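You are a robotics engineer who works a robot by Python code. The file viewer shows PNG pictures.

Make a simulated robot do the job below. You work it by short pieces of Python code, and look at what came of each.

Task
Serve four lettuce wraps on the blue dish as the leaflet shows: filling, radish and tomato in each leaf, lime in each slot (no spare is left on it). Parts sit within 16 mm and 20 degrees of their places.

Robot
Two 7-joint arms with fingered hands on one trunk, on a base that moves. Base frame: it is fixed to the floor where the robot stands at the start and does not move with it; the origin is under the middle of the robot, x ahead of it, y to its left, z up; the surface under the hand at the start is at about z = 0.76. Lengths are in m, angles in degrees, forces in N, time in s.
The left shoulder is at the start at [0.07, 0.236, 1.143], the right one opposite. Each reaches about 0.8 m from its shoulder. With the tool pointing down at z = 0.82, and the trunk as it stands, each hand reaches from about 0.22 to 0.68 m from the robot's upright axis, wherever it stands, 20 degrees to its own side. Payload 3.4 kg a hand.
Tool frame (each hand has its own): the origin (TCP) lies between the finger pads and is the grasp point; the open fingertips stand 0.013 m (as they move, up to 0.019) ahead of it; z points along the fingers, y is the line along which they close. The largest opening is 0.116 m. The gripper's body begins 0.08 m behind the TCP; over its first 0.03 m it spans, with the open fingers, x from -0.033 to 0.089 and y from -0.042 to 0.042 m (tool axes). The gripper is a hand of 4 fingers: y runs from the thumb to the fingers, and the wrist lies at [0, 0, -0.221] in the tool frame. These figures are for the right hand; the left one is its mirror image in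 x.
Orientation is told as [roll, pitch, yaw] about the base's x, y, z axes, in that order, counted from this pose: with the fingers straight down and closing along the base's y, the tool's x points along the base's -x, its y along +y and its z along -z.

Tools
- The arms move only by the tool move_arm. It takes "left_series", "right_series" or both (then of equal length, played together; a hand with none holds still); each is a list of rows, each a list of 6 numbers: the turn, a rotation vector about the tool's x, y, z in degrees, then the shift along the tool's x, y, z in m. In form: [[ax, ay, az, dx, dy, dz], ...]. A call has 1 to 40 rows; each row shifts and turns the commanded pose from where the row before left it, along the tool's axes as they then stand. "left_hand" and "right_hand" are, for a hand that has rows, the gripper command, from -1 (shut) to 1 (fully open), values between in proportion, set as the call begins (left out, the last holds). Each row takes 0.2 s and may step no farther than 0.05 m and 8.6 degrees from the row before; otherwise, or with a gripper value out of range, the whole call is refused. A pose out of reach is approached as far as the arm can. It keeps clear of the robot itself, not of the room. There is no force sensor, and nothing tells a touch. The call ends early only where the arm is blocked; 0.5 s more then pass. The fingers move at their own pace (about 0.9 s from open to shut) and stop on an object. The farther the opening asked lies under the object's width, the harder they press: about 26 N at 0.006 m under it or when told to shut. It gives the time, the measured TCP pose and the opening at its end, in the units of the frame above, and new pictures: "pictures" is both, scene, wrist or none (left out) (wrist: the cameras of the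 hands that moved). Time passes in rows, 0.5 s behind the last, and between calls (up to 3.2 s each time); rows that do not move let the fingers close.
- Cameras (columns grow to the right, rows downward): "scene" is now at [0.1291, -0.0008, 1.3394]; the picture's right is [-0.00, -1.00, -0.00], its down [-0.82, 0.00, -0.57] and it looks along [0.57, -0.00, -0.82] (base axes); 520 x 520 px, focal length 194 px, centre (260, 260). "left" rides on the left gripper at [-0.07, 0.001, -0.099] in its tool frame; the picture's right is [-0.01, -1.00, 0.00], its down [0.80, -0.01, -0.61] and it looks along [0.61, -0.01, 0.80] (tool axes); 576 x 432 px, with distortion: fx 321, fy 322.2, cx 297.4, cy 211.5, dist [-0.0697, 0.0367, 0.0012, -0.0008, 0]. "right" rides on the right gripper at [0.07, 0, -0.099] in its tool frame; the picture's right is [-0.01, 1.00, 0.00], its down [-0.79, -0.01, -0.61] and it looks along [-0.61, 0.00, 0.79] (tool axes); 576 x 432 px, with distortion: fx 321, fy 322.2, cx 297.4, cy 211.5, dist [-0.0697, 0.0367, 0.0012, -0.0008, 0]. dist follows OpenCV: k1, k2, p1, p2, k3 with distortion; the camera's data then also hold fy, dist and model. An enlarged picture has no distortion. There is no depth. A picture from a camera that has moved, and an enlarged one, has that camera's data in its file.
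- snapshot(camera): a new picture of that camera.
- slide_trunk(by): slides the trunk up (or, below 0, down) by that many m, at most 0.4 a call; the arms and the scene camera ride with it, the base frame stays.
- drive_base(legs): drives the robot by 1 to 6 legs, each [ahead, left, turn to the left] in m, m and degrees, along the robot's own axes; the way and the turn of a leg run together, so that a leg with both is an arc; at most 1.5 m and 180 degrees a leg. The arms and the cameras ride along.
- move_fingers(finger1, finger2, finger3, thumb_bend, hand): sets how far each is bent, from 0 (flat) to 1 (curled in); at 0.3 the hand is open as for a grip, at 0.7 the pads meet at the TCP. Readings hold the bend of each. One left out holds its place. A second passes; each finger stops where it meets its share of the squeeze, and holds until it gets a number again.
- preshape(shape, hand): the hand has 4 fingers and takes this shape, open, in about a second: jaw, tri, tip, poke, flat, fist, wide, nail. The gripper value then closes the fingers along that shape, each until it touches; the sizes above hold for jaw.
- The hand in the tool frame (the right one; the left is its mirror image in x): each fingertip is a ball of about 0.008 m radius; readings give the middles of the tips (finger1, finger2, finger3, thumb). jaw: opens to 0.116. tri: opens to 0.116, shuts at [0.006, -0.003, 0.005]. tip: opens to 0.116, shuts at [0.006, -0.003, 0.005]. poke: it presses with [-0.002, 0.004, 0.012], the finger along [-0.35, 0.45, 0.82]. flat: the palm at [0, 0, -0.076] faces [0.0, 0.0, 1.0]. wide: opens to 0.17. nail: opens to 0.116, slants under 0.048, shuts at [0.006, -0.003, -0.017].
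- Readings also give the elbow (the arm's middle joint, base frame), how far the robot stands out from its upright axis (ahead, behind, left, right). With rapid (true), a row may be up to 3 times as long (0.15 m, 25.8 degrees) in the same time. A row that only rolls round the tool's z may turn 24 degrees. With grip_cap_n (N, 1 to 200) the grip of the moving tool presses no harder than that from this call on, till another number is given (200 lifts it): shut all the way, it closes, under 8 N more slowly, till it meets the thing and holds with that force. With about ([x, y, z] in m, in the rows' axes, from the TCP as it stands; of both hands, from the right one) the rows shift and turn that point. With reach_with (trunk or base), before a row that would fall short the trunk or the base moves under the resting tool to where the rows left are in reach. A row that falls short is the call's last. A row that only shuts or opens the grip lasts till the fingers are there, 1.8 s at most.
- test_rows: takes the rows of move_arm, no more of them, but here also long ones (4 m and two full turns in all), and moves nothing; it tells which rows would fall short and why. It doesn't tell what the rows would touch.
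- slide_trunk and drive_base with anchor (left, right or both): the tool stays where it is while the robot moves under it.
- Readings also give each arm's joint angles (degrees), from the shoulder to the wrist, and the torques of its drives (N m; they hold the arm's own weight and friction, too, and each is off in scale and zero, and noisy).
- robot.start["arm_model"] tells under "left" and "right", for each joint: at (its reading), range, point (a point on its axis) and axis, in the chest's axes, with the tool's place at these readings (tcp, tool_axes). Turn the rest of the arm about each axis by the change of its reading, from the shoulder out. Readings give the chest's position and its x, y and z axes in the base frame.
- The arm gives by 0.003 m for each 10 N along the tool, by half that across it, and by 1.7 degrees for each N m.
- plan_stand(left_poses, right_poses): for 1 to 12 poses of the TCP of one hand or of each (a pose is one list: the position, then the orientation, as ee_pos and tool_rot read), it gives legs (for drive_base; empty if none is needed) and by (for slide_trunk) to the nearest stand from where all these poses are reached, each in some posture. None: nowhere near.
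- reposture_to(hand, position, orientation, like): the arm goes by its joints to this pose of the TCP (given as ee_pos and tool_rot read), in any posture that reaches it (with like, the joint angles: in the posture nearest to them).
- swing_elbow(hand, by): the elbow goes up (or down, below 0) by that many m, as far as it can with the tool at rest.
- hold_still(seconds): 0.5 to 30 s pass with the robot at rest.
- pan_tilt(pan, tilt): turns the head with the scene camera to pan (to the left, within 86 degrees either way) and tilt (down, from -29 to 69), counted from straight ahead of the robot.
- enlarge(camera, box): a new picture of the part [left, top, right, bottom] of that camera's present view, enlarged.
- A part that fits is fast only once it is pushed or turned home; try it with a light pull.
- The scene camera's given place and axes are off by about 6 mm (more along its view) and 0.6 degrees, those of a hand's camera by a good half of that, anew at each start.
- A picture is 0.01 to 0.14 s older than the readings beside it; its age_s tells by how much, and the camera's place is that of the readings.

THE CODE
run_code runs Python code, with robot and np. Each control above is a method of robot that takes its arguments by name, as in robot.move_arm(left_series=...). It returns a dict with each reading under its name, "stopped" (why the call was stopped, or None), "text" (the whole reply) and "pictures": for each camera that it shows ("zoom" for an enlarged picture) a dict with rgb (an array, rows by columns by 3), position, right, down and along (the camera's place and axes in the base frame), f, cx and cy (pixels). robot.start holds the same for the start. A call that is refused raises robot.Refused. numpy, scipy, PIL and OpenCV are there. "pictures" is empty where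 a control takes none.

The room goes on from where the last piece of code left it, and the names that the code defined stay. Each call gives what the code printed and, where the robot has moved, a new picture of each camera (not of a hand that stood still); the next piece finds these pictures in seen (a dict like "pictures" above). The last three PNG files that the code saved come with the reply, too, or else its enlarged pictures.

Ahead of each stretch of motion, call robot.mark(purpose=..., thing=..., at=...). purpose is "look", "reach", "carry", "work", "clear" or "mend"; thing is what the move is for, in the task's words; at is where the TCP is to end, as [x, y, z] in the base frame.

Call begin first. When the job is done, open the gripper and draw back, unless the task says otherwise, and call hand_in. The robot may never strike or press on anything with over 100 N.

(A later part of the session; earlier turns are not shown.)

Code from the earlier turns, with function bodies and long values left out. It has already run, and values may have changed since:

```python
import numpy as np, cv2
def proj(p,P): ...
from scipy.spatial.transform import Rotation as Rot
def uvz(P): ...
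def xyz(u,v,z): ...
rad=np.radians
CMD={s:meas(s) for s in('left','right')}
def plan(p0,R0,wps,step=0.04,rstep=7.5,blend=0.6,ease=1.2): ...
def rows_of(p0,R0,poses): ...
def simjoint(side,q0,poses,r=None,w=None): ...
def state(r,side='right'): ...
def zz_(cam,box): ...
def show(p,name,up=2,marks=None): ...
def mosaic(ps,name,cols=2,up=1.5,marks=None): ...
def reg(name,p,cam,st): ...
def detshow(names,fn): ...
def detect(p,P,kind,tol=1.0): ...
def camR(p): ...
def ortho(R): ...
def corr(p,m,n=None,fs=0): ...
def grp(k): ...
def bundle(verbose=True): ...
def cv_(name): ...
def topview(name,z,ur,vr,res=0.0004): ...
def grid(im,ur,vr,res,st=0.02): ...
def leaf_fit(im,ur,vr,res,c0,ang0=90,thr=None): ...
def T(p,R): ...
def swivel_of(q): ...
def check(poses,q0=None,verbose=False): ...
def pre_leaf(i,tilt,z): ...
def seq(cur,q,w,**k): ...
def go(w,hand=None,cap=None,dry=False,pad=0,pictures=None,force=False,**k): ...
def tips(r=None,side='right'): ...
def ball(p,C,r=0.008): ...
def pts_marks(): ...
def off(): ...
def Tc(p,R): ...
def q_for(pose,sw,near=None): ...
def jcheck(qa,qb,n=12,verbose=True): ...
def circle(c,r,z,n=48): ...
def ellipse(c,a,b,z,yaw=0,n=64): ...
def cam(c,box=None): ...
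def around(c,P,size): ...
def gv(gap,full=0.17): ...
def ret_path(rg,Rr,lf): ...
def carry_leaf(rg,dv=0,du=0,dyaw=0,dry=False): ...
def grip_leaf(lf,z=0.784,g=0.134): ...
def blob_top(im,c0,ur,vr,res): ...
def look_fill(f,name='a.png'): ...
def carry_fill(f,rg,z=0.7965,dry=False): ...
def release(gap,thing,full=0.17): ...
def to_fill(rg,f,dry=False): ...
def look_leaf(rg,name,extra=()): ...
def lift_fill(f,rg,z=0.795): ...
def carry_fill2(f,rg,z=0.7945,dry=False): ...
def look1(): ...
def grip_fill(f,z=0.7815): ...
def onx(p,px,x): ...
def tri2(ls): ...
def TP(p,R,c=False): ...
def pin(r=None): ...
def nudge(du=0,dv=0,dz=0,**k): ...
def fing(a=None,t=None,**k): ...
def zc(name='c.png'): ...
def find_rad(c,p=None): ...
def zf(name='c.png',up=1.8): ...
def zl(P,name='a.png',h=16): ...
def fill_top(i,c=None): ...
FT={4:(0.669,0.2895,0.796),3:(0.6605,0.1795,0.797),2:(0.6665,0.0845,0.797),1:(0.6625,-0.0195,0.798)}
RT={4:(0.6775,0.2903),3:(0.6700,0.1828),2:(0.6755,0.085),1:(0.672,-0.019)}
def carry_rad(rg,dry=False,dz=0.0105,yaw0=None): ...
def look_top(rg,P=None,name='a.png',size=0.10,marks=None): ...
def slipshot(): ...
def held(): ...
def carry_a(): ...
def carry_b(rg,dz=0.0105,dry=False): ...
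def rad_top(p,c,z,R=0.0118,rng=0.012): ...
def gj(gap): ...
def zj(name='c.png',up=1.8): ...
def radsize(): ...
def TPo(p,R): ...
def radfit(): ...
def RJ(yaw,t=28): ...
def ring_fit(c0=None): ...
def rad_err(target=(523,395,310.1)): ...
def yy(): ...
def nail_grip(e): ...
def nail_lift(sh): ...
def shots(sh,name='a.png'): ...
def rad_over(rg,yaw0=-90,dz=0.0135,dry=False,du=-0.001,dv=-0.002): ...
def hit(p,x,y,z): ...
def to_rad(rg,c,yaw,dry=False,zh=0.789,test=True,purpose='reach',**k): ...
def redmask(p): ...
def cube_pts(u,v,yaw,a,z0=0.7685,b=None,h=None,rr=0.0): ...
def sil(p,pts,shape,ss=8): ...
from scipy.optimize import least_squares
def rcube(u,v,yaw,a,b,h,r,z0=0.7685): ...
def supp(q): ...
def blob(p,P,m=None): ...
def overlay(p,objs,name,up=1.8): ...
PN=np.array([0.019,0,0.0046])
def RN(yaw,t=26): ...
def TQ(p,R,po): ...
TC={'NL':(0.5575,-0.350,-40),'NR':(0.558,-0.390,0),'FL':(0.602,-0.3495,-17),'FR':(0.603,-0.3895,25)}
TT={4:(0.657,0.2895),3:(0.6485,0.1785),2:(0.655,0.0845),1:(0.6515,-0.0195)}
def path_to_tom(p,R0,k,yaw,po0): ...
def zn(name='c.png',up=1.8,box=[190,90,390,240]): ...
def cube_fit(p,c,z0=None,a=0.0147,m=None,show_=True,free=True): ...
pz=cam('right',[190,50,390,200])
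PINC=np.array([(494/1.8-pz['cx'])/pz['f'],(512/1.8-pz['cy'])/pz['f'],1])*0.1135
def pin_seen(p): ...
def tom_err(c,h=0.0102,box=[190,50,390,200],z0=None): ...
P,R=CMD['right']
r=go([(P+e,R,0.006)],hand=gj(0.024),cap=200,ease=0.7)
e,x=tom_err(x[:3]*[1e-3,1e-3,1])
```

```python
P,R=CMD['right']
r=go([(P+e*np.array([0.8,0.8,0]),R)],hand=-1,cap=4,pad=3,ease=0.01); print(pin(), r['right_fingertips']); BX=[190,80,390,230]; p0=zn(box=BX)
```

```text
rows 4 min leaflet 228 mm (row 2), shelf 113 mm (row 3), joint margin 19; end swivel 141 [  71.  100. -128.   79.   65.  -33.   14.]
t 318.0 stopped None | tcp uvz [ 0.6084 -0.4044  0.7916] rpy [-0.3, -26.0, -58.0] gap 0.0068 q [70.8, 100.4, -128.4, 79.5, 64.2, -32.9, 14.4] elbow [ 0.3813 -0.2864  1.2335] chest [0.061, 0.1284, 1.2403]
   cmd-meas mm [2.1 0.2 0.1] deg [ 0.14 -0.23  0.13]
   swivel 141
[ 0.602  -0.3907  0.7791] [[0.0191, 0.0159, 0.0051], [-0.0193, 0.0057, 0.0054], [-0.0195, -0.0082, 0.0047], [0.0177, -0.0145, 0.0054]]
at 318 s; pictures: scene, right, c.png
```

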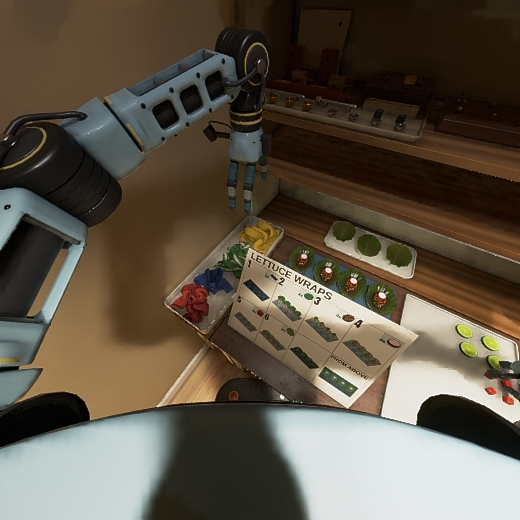

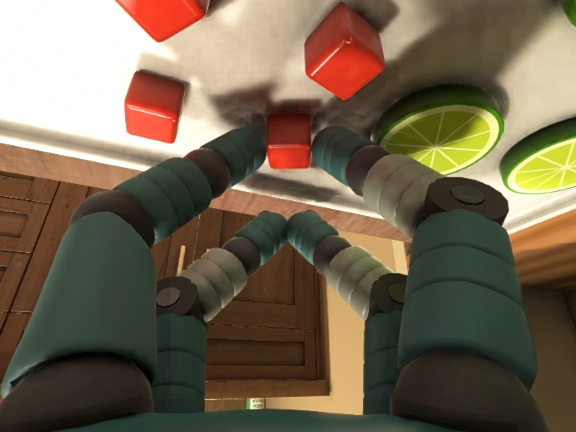

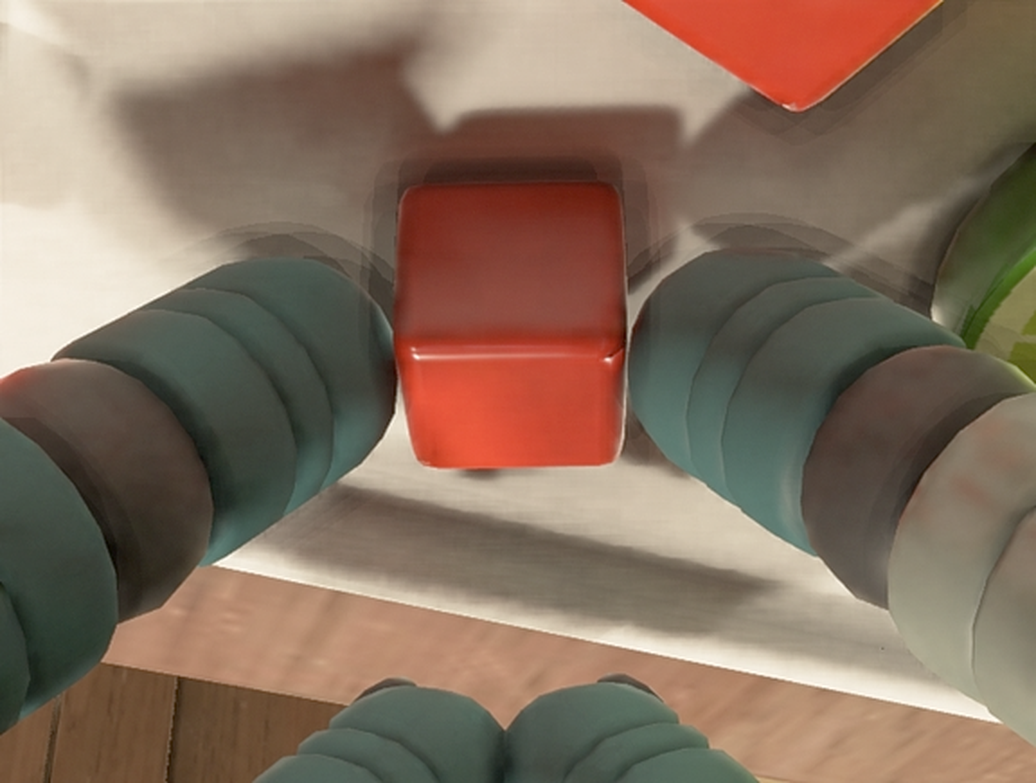

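```python
robot.mark(purpose='carry',thing='tomato cube onto a filling',at=list(TQ((*TT[4],0.807),RN(0),PN)[0]))
P,R=CMD['right']; r=go([(P+xyz(0,0,0.004),R,0.005),(P+xyz(0,0.002,0.026),R,0.014)],ease=0.5,blend=0.2); print(pin(), r['right_fingertips']); p1=zn(box=BX)
# radish and filling positions from the left camera and scene
for i in (4,3,2,1):
    pl=around('left',xyz(*FT[i]),0.07); a_=rad_top(pl,RT[i],FT[i][2]+0.0073)
    ps=around('scene',xyz(*FT[i]),0.07); b_=rad_top(ps,RT[i],FT[i][2]+0.0073); print(i,np.round(a_,4),np.round(b_,4),FT[i])
```

```text
rows 3 min leaflet 229 mm (row 0), shelf 101 mm (row 2), joint margin 19; end swivel 134 [  72.  106. -123.   84.   64.  -38.   10.]
t 319.3 stopped None | tcp uvz [ 0.6108 -0.402   0.8168] rpy [-0.3, -26.0, -57.9] gap 0.007 q [71.1, 105.6, -122.5, 84.0, 63.4, -38.1, 10.6] elbow [ 0.3622 -0.2978  1.2441] chest [0.0611, 0.1284, 1.2403]
   cmd-meas mm [-0.3 -0.2  0.9] deg [ 0.14 -0.23  0.03]
   swivel 134
[ 0.6043 -0.3884  0.8043] [[0.0185, 0.0152, 0.0051], [-0.0193, 0.0056, 0.0037], [-0.0191, -0.0069, 0.0044], [0.0184, -0.0133, 0.0039]]
4 [0.6789 0.2909] [0.6773 0.2897] (0.669, 0.2895, 0.796)
3 [0.669  0.1832] [0.6674 0.1814] (0.6605, 0.1795, 0.797)
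2 [0.6769 0.0876] [0.6749 0.0856] (0.6665, 0.0845, 0.797)
1 [ 0.6738 -0.015 ] [ 0.6716 -0.0174] (0.6625, -0.0195, 0.798)
at 319 s; pictures: scene, right, c.png
```

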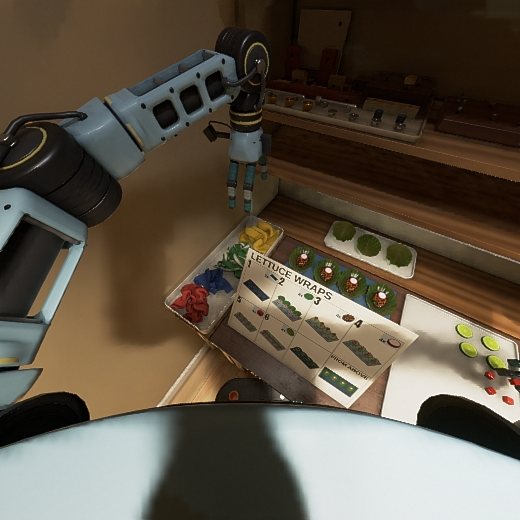

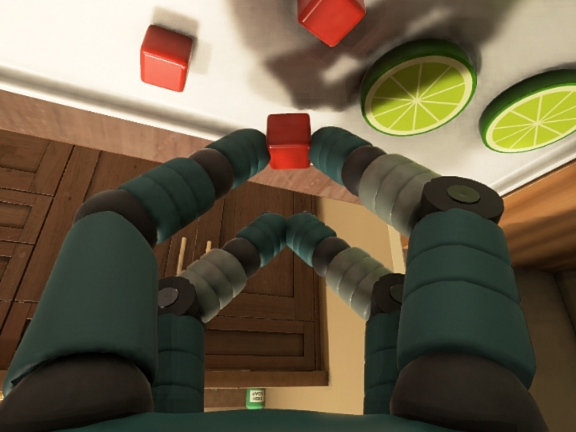

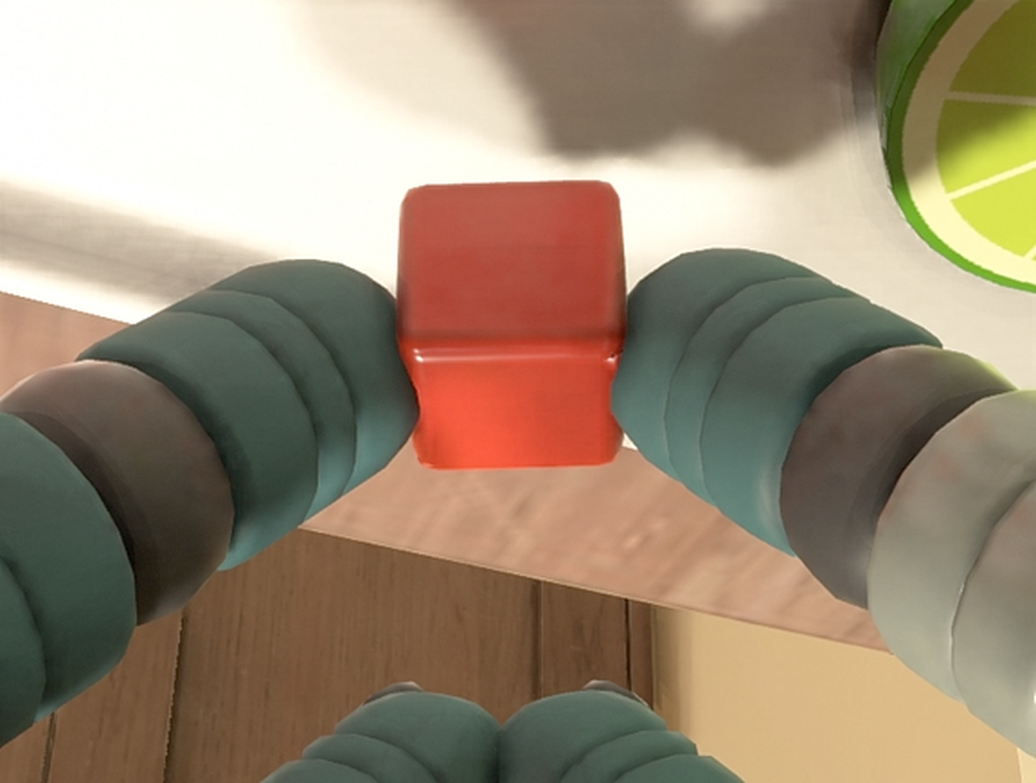

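```python
TT={4:(0.6565,0.289),3:(0.6472,0.1782),2:(0.6545,0.0848),1:(0.6512,-0.0188)}
def tom_over(rg,yaw0,dz=0.0205,dry=False,du=-0.002,dv=-0.002,lift=False,y1=0):
    p=pin(); u,v=TT[rg]; z=FT[rg][2]+dz; y=lambda f: RN(yaw0+(y1-yaw0)*f); w=[]
    if lift: w+=[(*TP((p[0],p[1],p[2]+0.004),y(0)),0.005),(*TP((p[0],p[1]+0.002,0.806),y(0)),0.016)]
    w+=[(*TP((p[0]+0.002,p[1]+0.04,0.825),y(0.08)),0.03),TP((0.615,-0.12,0.836),y(0.6 if rg>1 else 0.8))]
    if rg>1: w+=[TP((0.632,v-0.08,0.838),y(1))]
    w+=[(*TP((u-0.006,v-0.008,0.833),y(1)),0.03),(*TP((u+du,v+dv,z),y(1)),0.012)]
    robot.mark(purpose='carry',thing='tomato cube onto a filling',at=list(TP((u,v,FT[rg][2]+0.011),y(1))[0]))
    return go(w,blend=0.45,dry=dry,ease=1.5)
r=tom_over(4,-65); print(pin(), r['right_fingertips']); p1=zn(box=BX); a,b=look_top(4,size=0.09)
```

```text
rows 22 min leaflet 50 mm (row 10), shelf 93 mm (row 19), joint margin 24; end swivel 97 [  73.   25. -104.   72.   52.  -66.    6.]
t 324.2 stopped None | tcp uvz [0.6719 0.2908 0.8287] rpy [0.0, -26.0, 6.9] gap 0.0065 q [71.4, 25.5, -101.0, 72.7, 50.2, -67.1, 5.5] elbow [0.5134 0.0141 1.153 ] chest [0.061, 0.1307, 1.2399]
   cmd-meas mm [-2.4 -3.8  0.3] deg [-0.   0.   0.1]
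   swivel 94
[0.6569 0.2908 0.8162] [[0.0187, 0.0141, 0.004], [-0.0193, 0.0056, 0.0037], [-0.0191, -0.0069, 0.0044], [0.0179, -0.0139, 0.0051]]
at 324 s; pictures: scene, right, c.png, a.png
```

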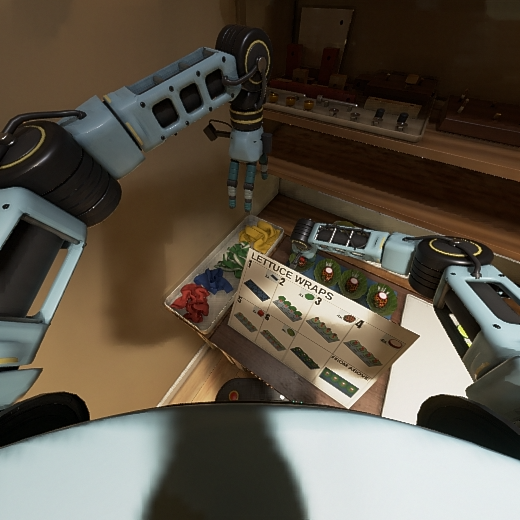

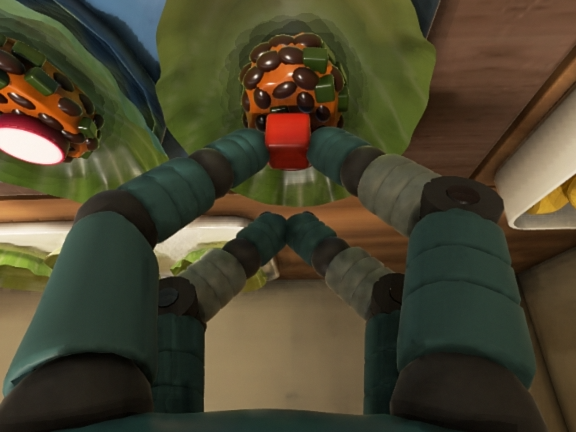

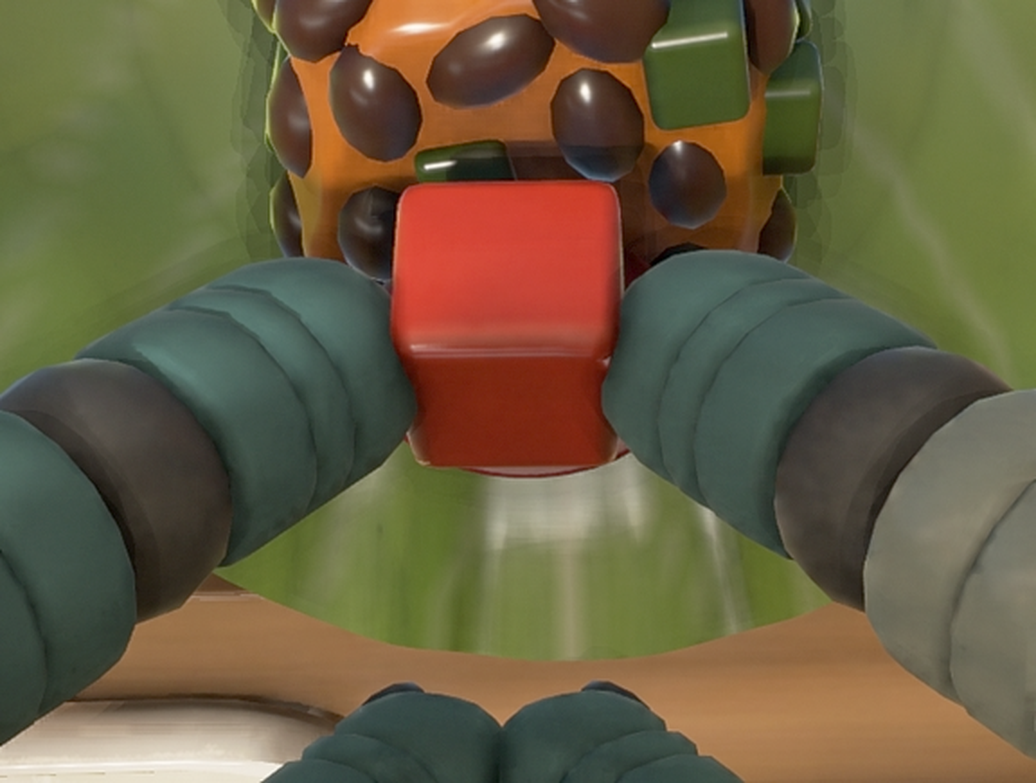

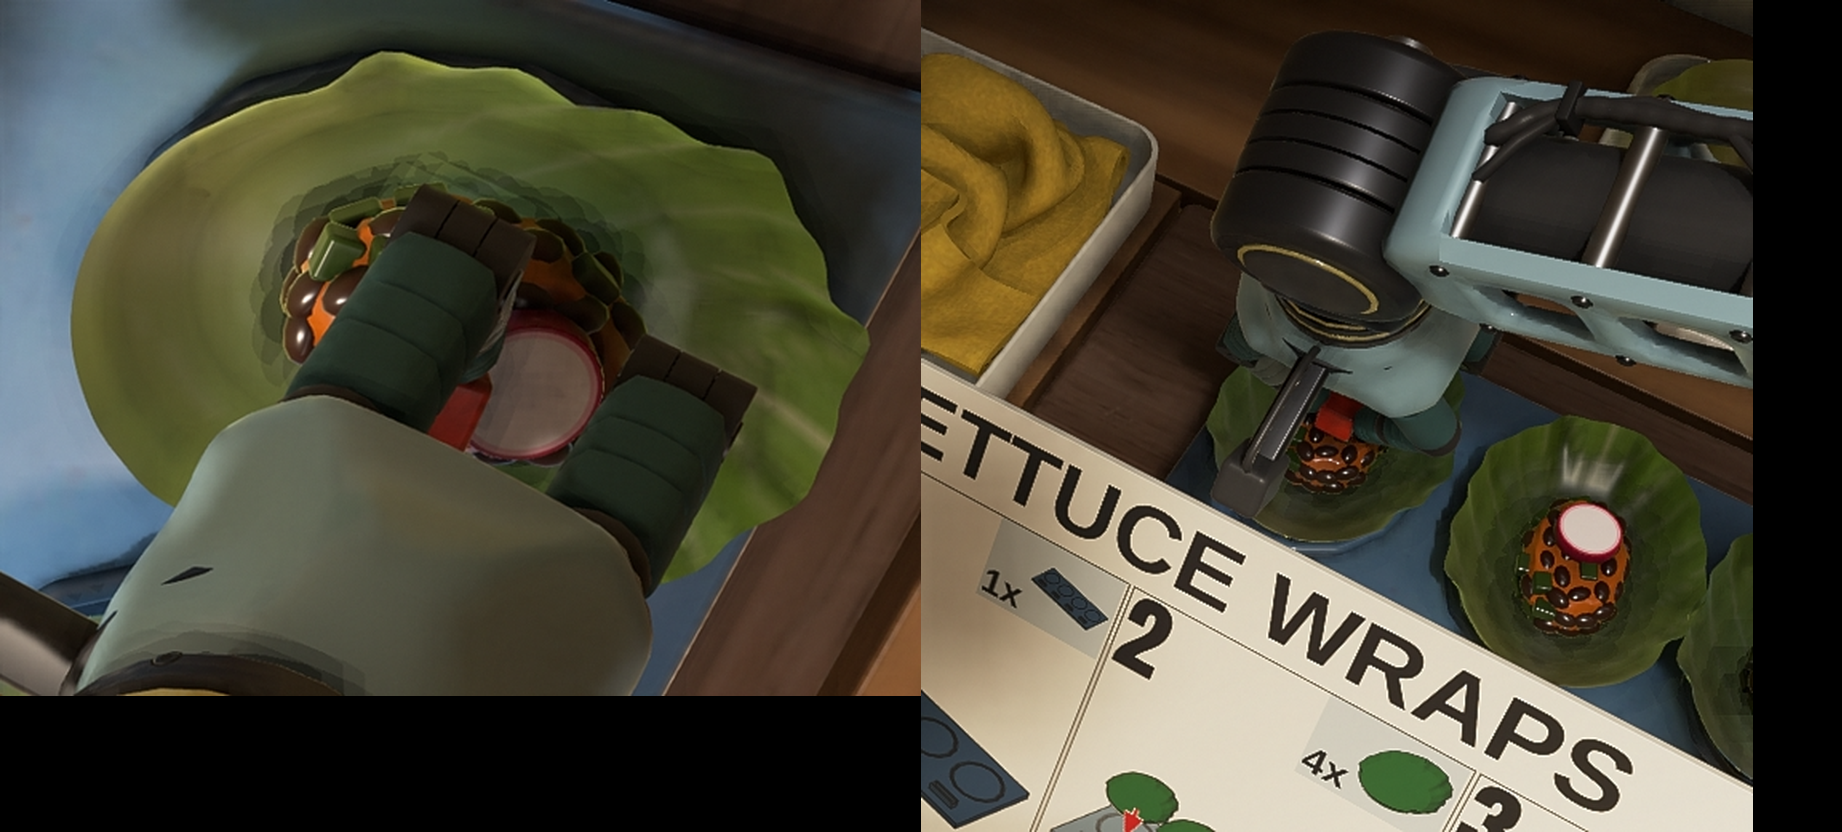

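```python
def disc(u,v,z,R=0.0127,h=0.0073):
    t=np.linspace(0,2*np.pi,60); return np.array([xyz(u+R*np.cos(a),v+R*np.sin(a),z+k) for a in t for k in (0,h)])
def ring(u,v,z,R=0.0127):
    t=np.linspace(0,2*np.pi,60); return np.array([xyz(u+R*np.cos(a),v+R*np.sin(a),z) for a in t])
ph=cam('right',BX); x,cst=cube_fit(ph,(pin()[0],pin()[1],0),z0=pin()[2]-0.011,a=0.015,show_=False,m=(lambda im:((im[...,0]>2.2*im[...,1])&(im[...,0]>60)&(np.abs(np.arange(im.shape[1])-283)[None]<68)&(np.arange(im.shape[0])[:,None]>98)&(np.arange(im.shape[0])[:,None]<260)))(ph['rgb'].astype(float))); print(x,cst,uvz(pin_seen(ph)))
pl=around('left',xyz(*FT[4]),0.06); p=pin()
pl['rgb']=(255*(pl['rgb']/255.)**0.7).astype(np.uint8)
overlay(pl,[rcube(p[0],p[1],0,0.015,0.015,0.015,0.0015,p[2]-0.0105),ring(0.6789,0.2909,0.8033)],'a.png')
ps=around('scene',xyz(*FT[4]),0.06); overlay(ps,[rcube(p[0],p[1],0,0.015,0.015,0.015,0.0015,p[2]-0.0105),ring(0.6773,0.2897,0.8033)],'b.png')
```

```text
[657.0769 289.9015   0.2904 802.9577] 32.986830015405005 [0.6556 0.2887 0.8145]
at 324 s; pictures: a.png, b.png
```

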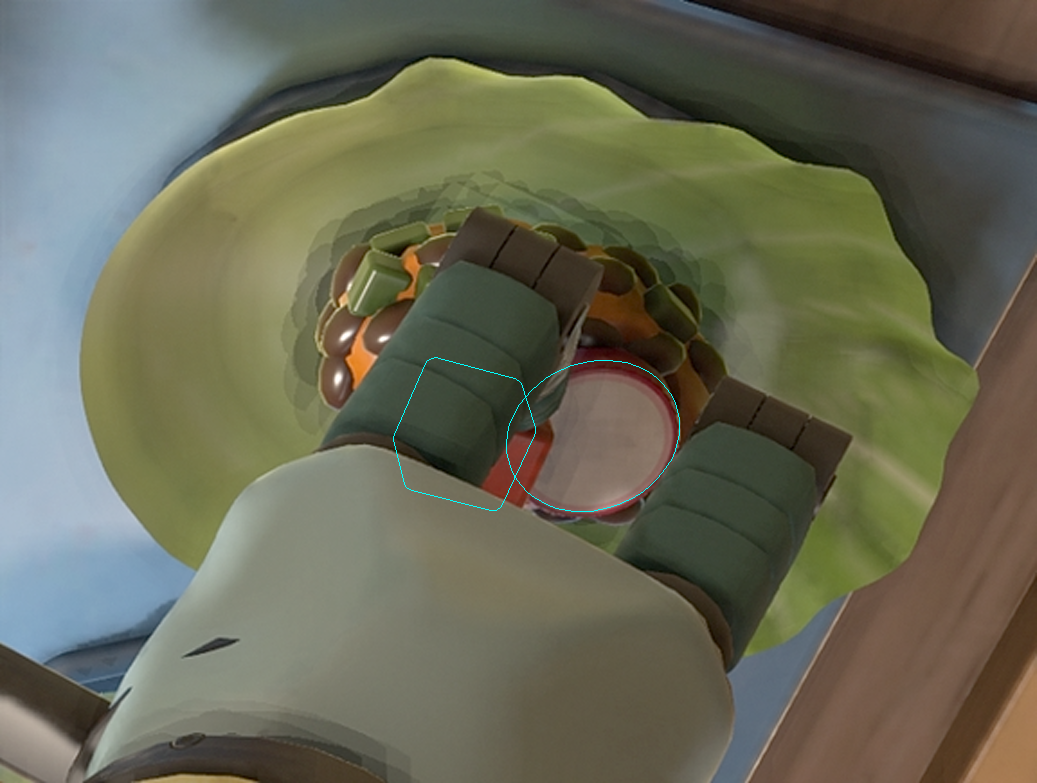

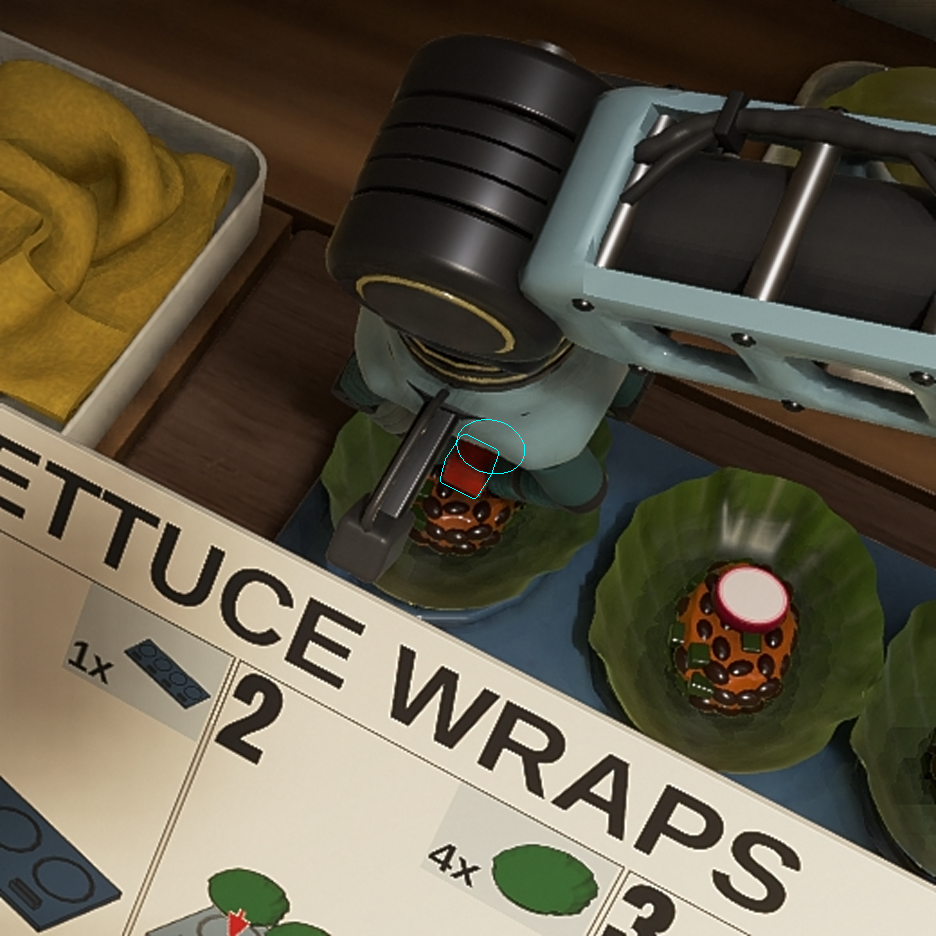

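```python
P,R=CMD['right']; r=go([(P+xyz(-0.0022,0.001,-0.002),R,0.004),(P+xyz(-0.0022,0.001,-0.008),R,0.004)],ease=0.5,blend=0.3); print(pin(), r['right_fingertips'])
p1=zn(box=BX); a,b=look_top(4,size=0.06)
```

```text
rows 3 min leaflet 66 mm (row 2), shelf 96 mm (row 0), joint margin 46; end swivel 95 [  71.   25. -101.   72.   50.  -66.    6.]
t 325.3 stopped None | tcp uvz [0.668  0.2903 0.8204] rpy [0.1, -26.1, 6.9] gap 0.0063 q [70.6, 25.1, -101.3, 72.4, 49.4, -66.6, 6.3] elbow [0.5126 0.0164 1.1474] chest [0.0608, 0.1306, 1.2399]
   cmd-meas mm [-0.6 -2.3  0.6] deg [-0.1   0.09  0.06]
   swivel 94
[0.6529 0.2903 0.8079] [[0.0195, 0.0137, 0.0042], [-0.0193, 0.0056, 0.0037], [-0.0191, -0.0069, 0.0044], [0.0179, -0.0139, 0.0051]]
at 325 s; pictures: scene, right, c.png, a.png
```

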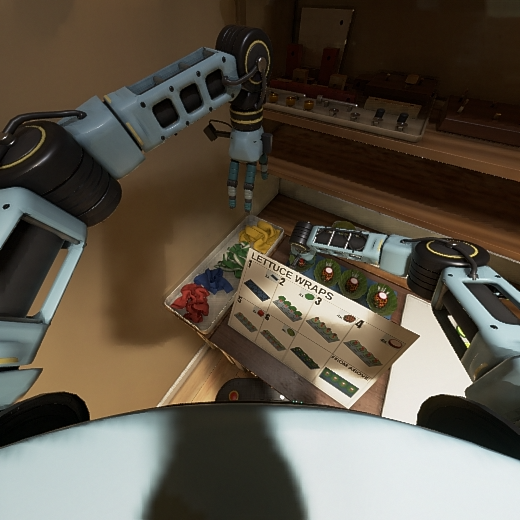

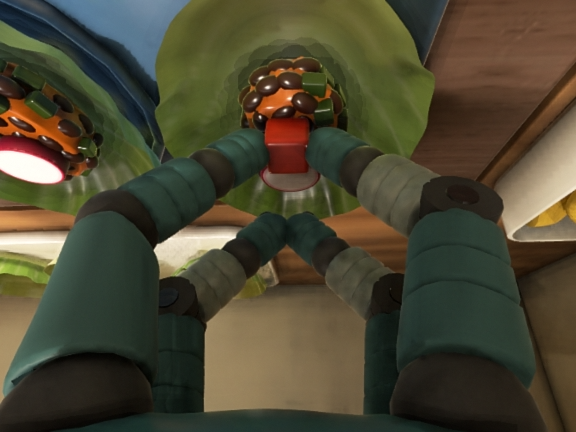

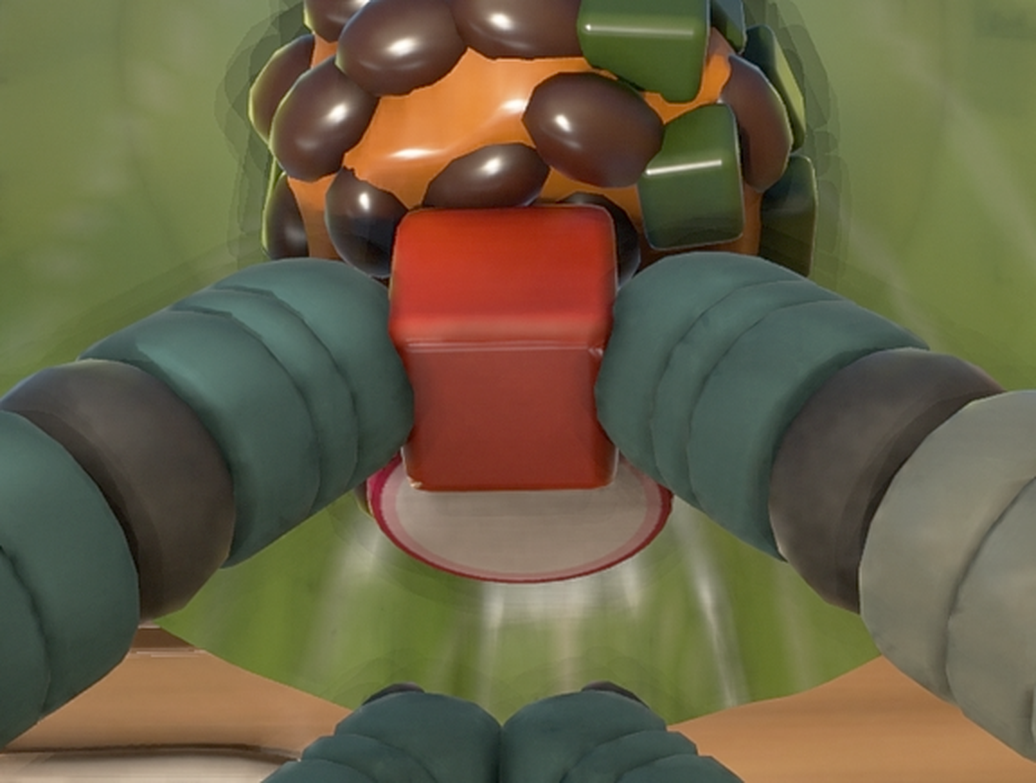

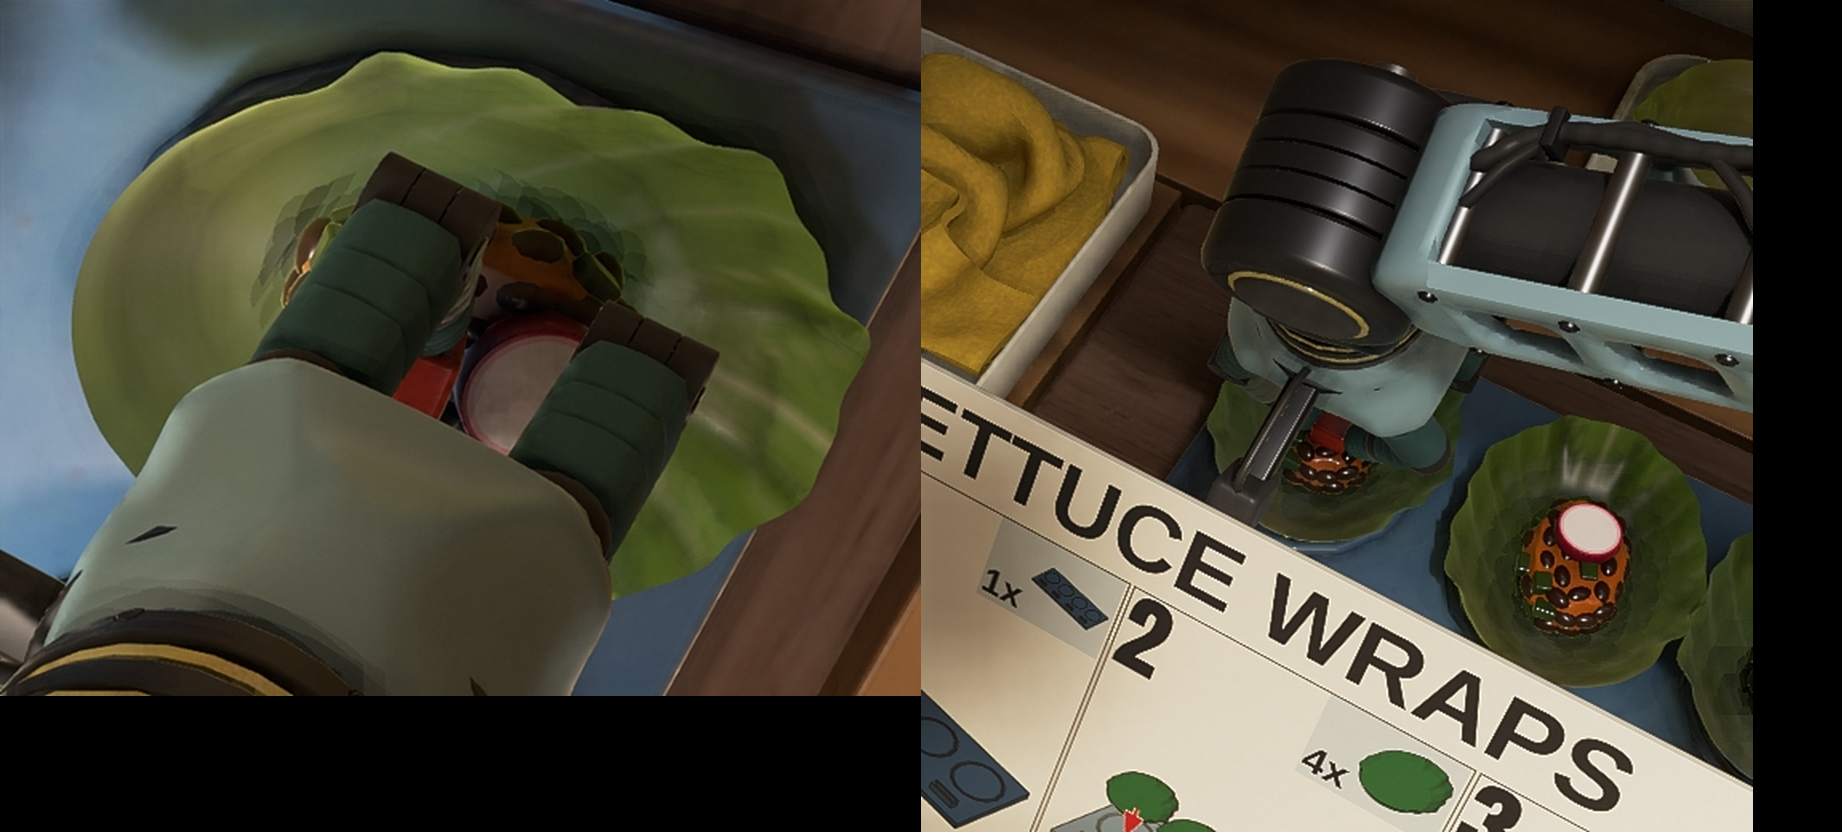

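```python
pl=around('left',xyz(*FT[4]),0.05); p=pin(); print(uvz(np.array(pl['position'])))
pl['rgb']=(255*(pl['rgb']/255.)**0.6).astype(np.uint8)
def tcube(u,v,zp,pitch,hp=0.0105,yaw=0):
    c=rcube(0,0,yaw,0.015,0.015,0.015,0.0015,-hp); Rr=Rot.from_rotvec(xyz(0,-1,0)*rad(pitch)).as_matrix(); return c@Rr.T+xyz(u,v,zp)
overlay(pl,[tcube(p[0]+0.002,p[1],p[2],11),ring(0.6789,0.2909,0.8033),ring(0.6789,0.2909,0.796)],'a.png')
ph=cam('right',BX); q=uvz(pin_seen(ph)); ph['rgb']=(255*(ph['rgb']/255.)**0.7).astype(np.uint8)
overlay(ph,[tcube(q[0]+0.0015,q[1]+0.0006,q[2]-0.0007,11),ring(0.6775,0.2897,0.8025)],'b.png')
```

```text
[0.5044 0.5009 1.2461]
at 325 s; pictures: a.png, b.png
```

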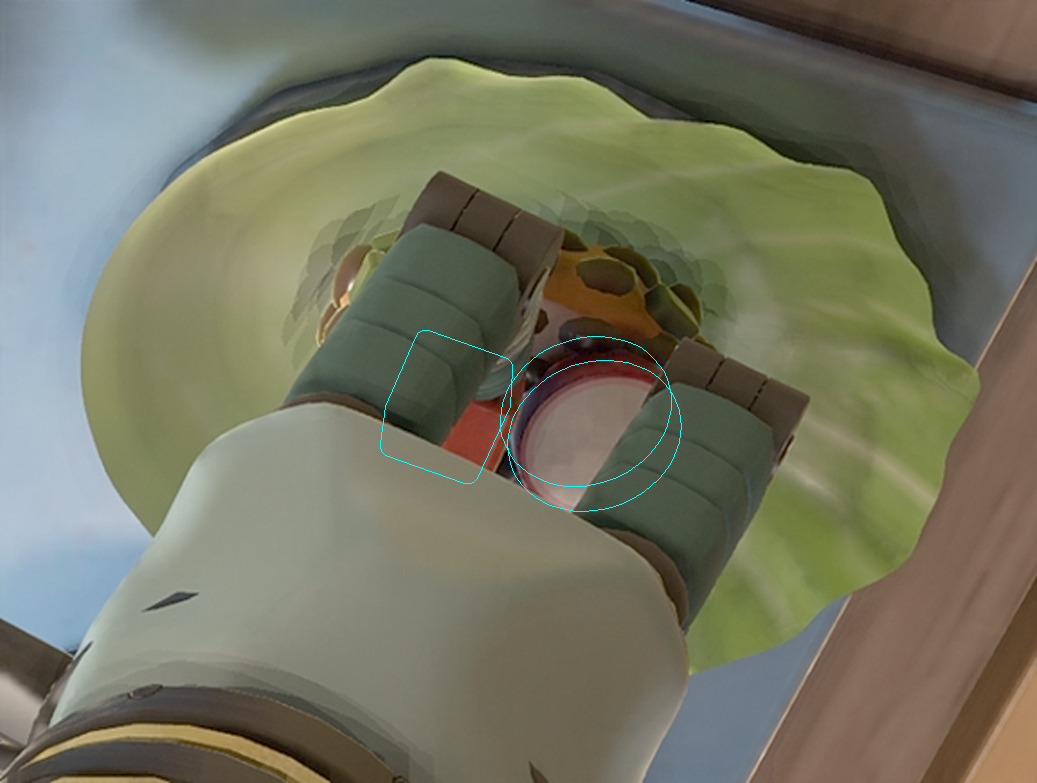

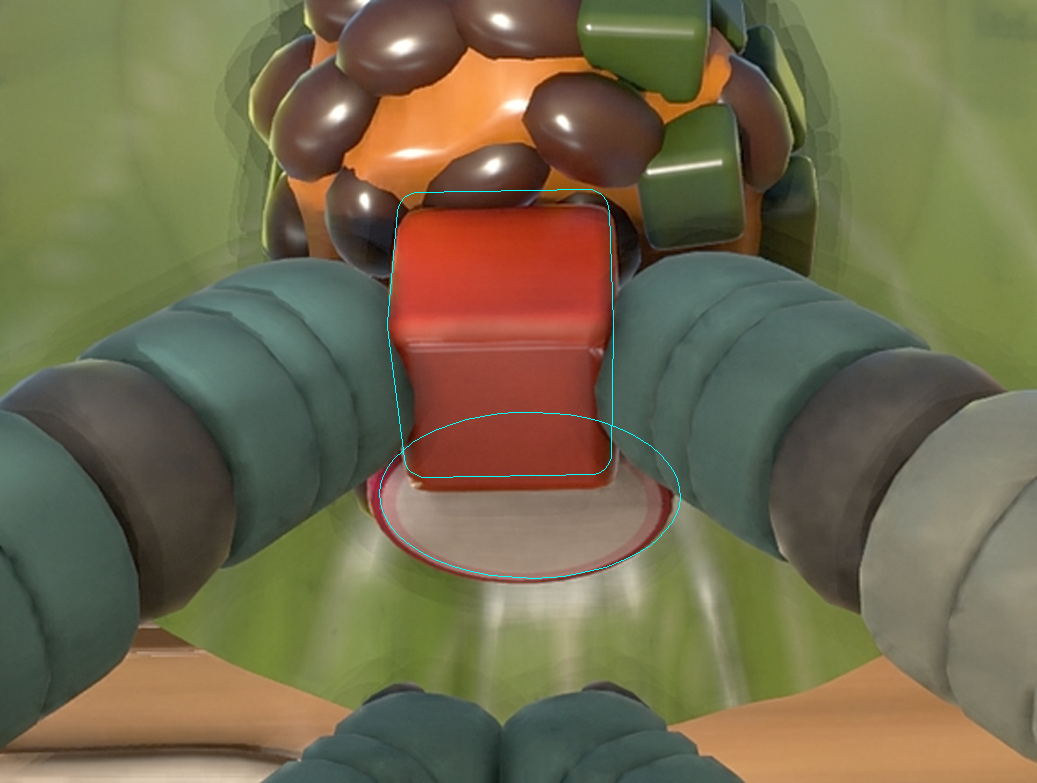

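```python
r=release(0.024,'tomato cube',0.116); print(pin(), r['right_fingertips'])
p1=zn(box=BX); a,b=look_top(4,size=0.06)
```

```text
rows 1 min leaflet 66 mm (row 0), shelf 99 mm (row 0), joint margin 46; end swivel 94 [  70.   25. -101.   72.   50.  -66.    6.]
t 326.4 stopped None | tcp uvz [0.6679 0.2903 0.8203] rpy [0.1, -26.1, 6.9] gap 0.0234 q [70.6, 25.1, -101.3, 72.4, 49.4, -66.6, 6.3] elbow [0.5126 0.0164 1.1474] chest [0.0609, 0.1306, 1.2399]
   cmd-meas mm [-0.5 -2.3  0.7] deg [-0.1   0.09  0.06]
   swivel 94
[0.6528 0.2903 0.8078] [[0.0189, 0.0213, 0.005], [-0.019, 0.0189, 0.0047], [-0.0183, -0.0198, 0.0048], [0.0179, -0.0202, 0.0049]]
at 326 s; pictures: scene, right, c.png, a.png
```

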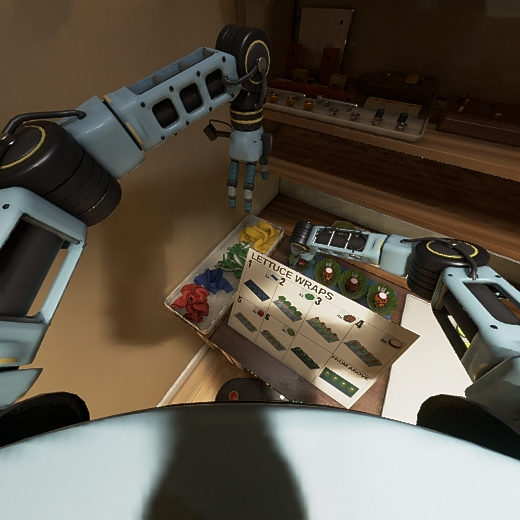

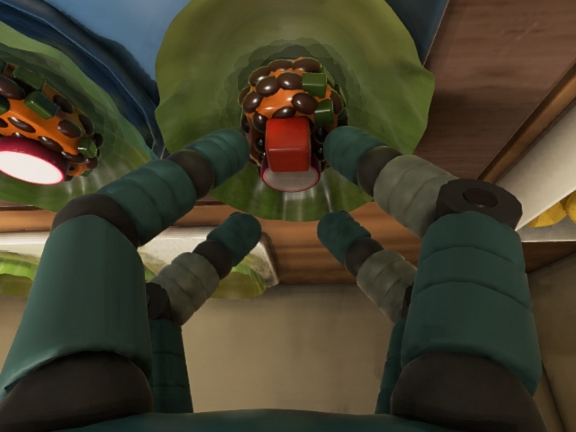

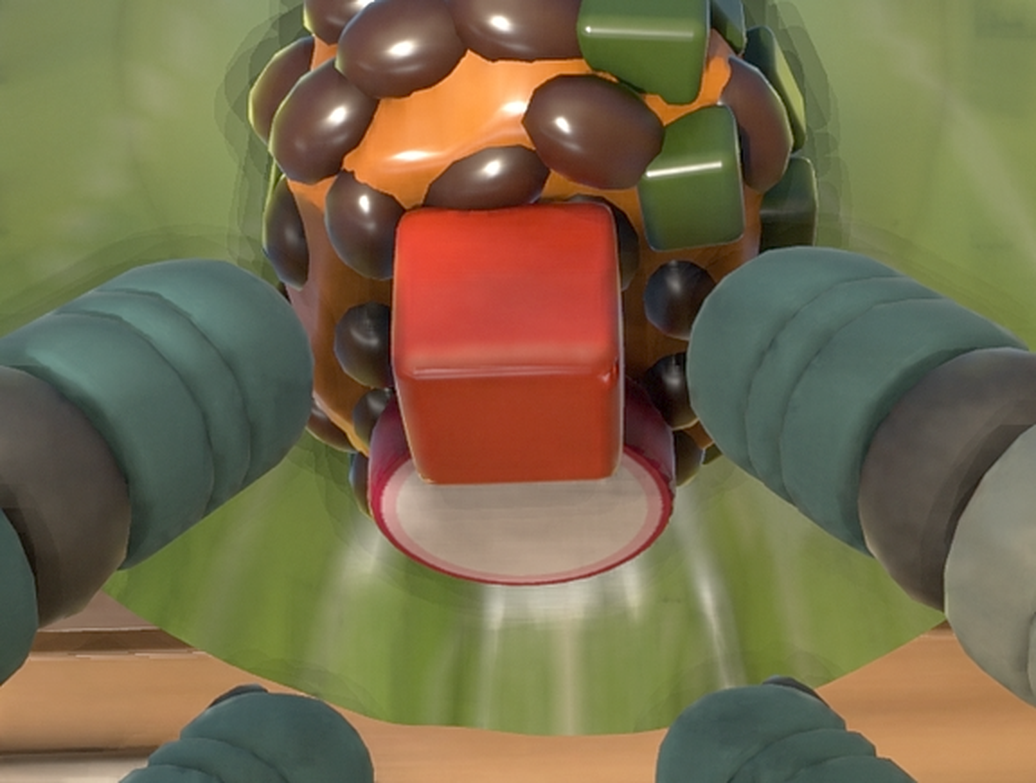

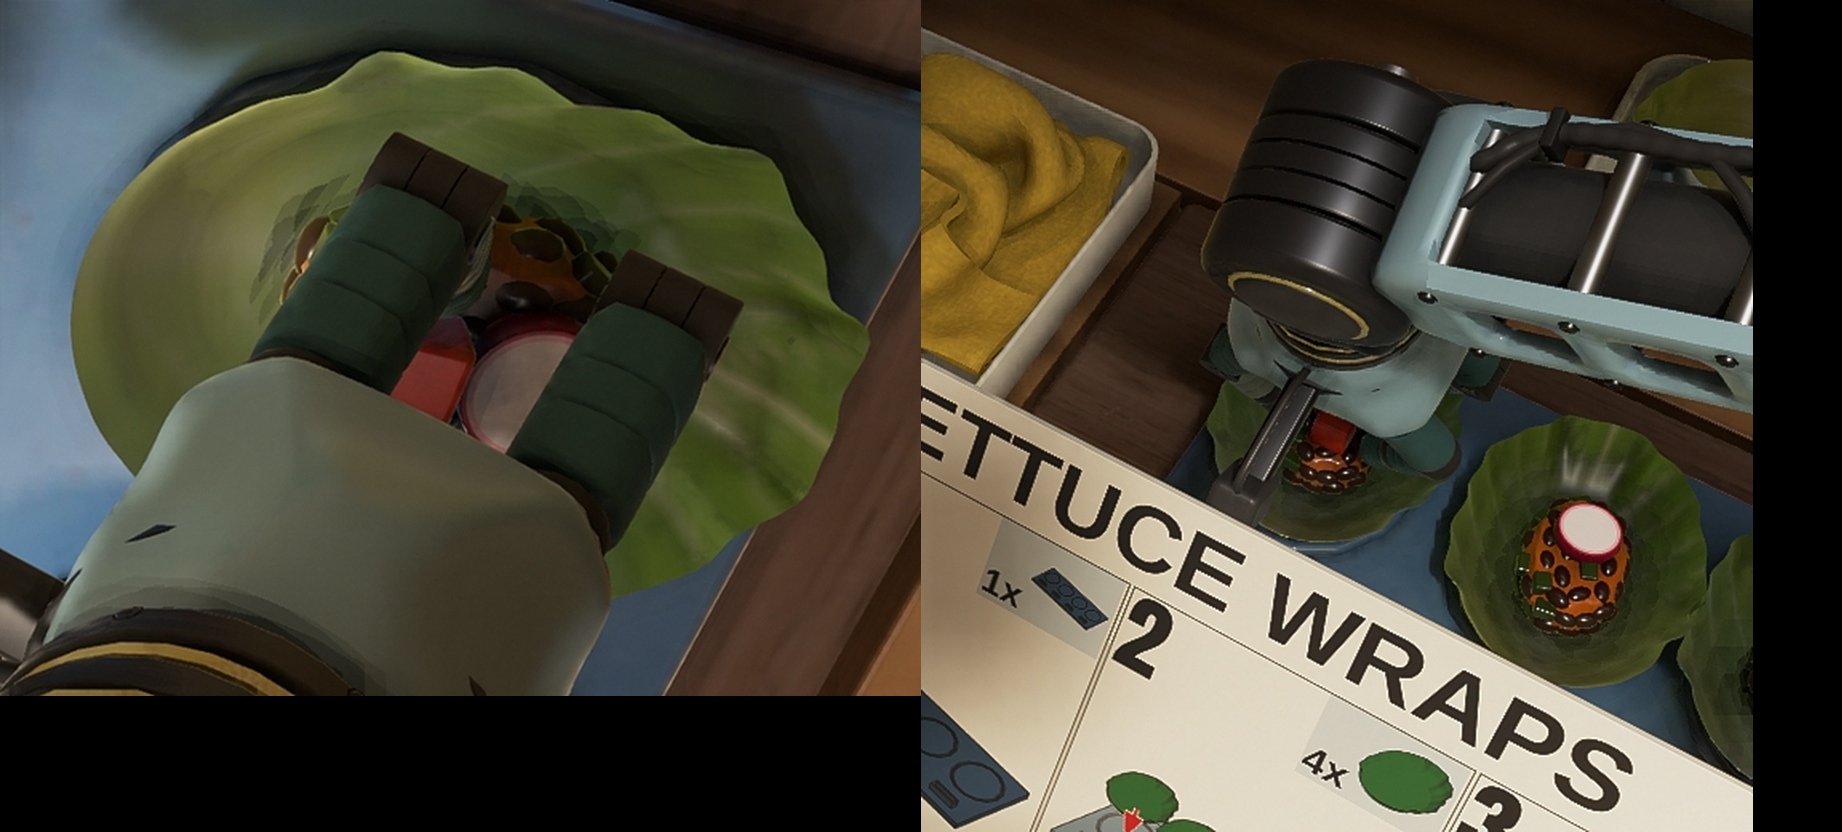

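```python
TC={'NL':(0.5575,-0.3525,-40),'NR':(0.558,-0.3925,0),'FL':(0.6025,-0.352,-17)}
def to_tom(rg,k,yaw,dry=False,y0=0):
    p=pin(); c=TC[k]; y=lambda f: RN(y0+(yaw-y0)*f)
    w=[(*TP((p[0]-0.001,p[1]-0.001,0.831),y(0)),0.014)]
    if rg>1: w+=[TP((0.63,p[1]-0.07,0.84),y(0))]
    w+=[TP((0.61,-0.14,0.84),y(0.5)),TP((c[0],c[1]+0.02,0.825),y(1)),(*TP((c[0]+0.001,c[1],0.796),y(1)),0.02)]
    robot.mark(purpose='reach',thing='tomato cube',at=list(TP((c[0],c[1],0.779),y(1))[0]))
    return go(w,blend=0.45,step=0.045,dry=dry)
r=to_tom(4,'FL',-17); print(pin()); e,x=tom_err(TC['FL']); a,b=look_top(4,size=0.09)
```

```text
rows 19 min leaflet 46 mm (row 9), shelf 94 mm (row 1), joint margin 22; end swivel 147 [  55.  107. -117.   88.   65.   -8.  -29.]
t 330.8 stopped None | tcp uvz [ 0.6165 -0.3548  0.8071] rpy [0.2, -26.1, -10.0] gap 0.0233 q [57.7, 108.3, -119.4, 89.2, 60.5, -9.3, -25.7] elbow [ 0.3538 -0.2986  1.2603] chest [0.0603, 0.1279, 1.241]
   cmd-meas mm [ 1.4 -1.6  1.4] deg [-0.16  0.13 -0.09]
   swivel 145
[ 0.6021 -0.3504  0.7946]
cube [ 602.3 -354.1  -13.8  765.9] 9.6 pin seen [ 0.6018 -0.3517  0.7948] move uvz mm [  0.5  -2.4 -18.7]
at 331 s; pictures: scene, right, c.png, a.png
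```

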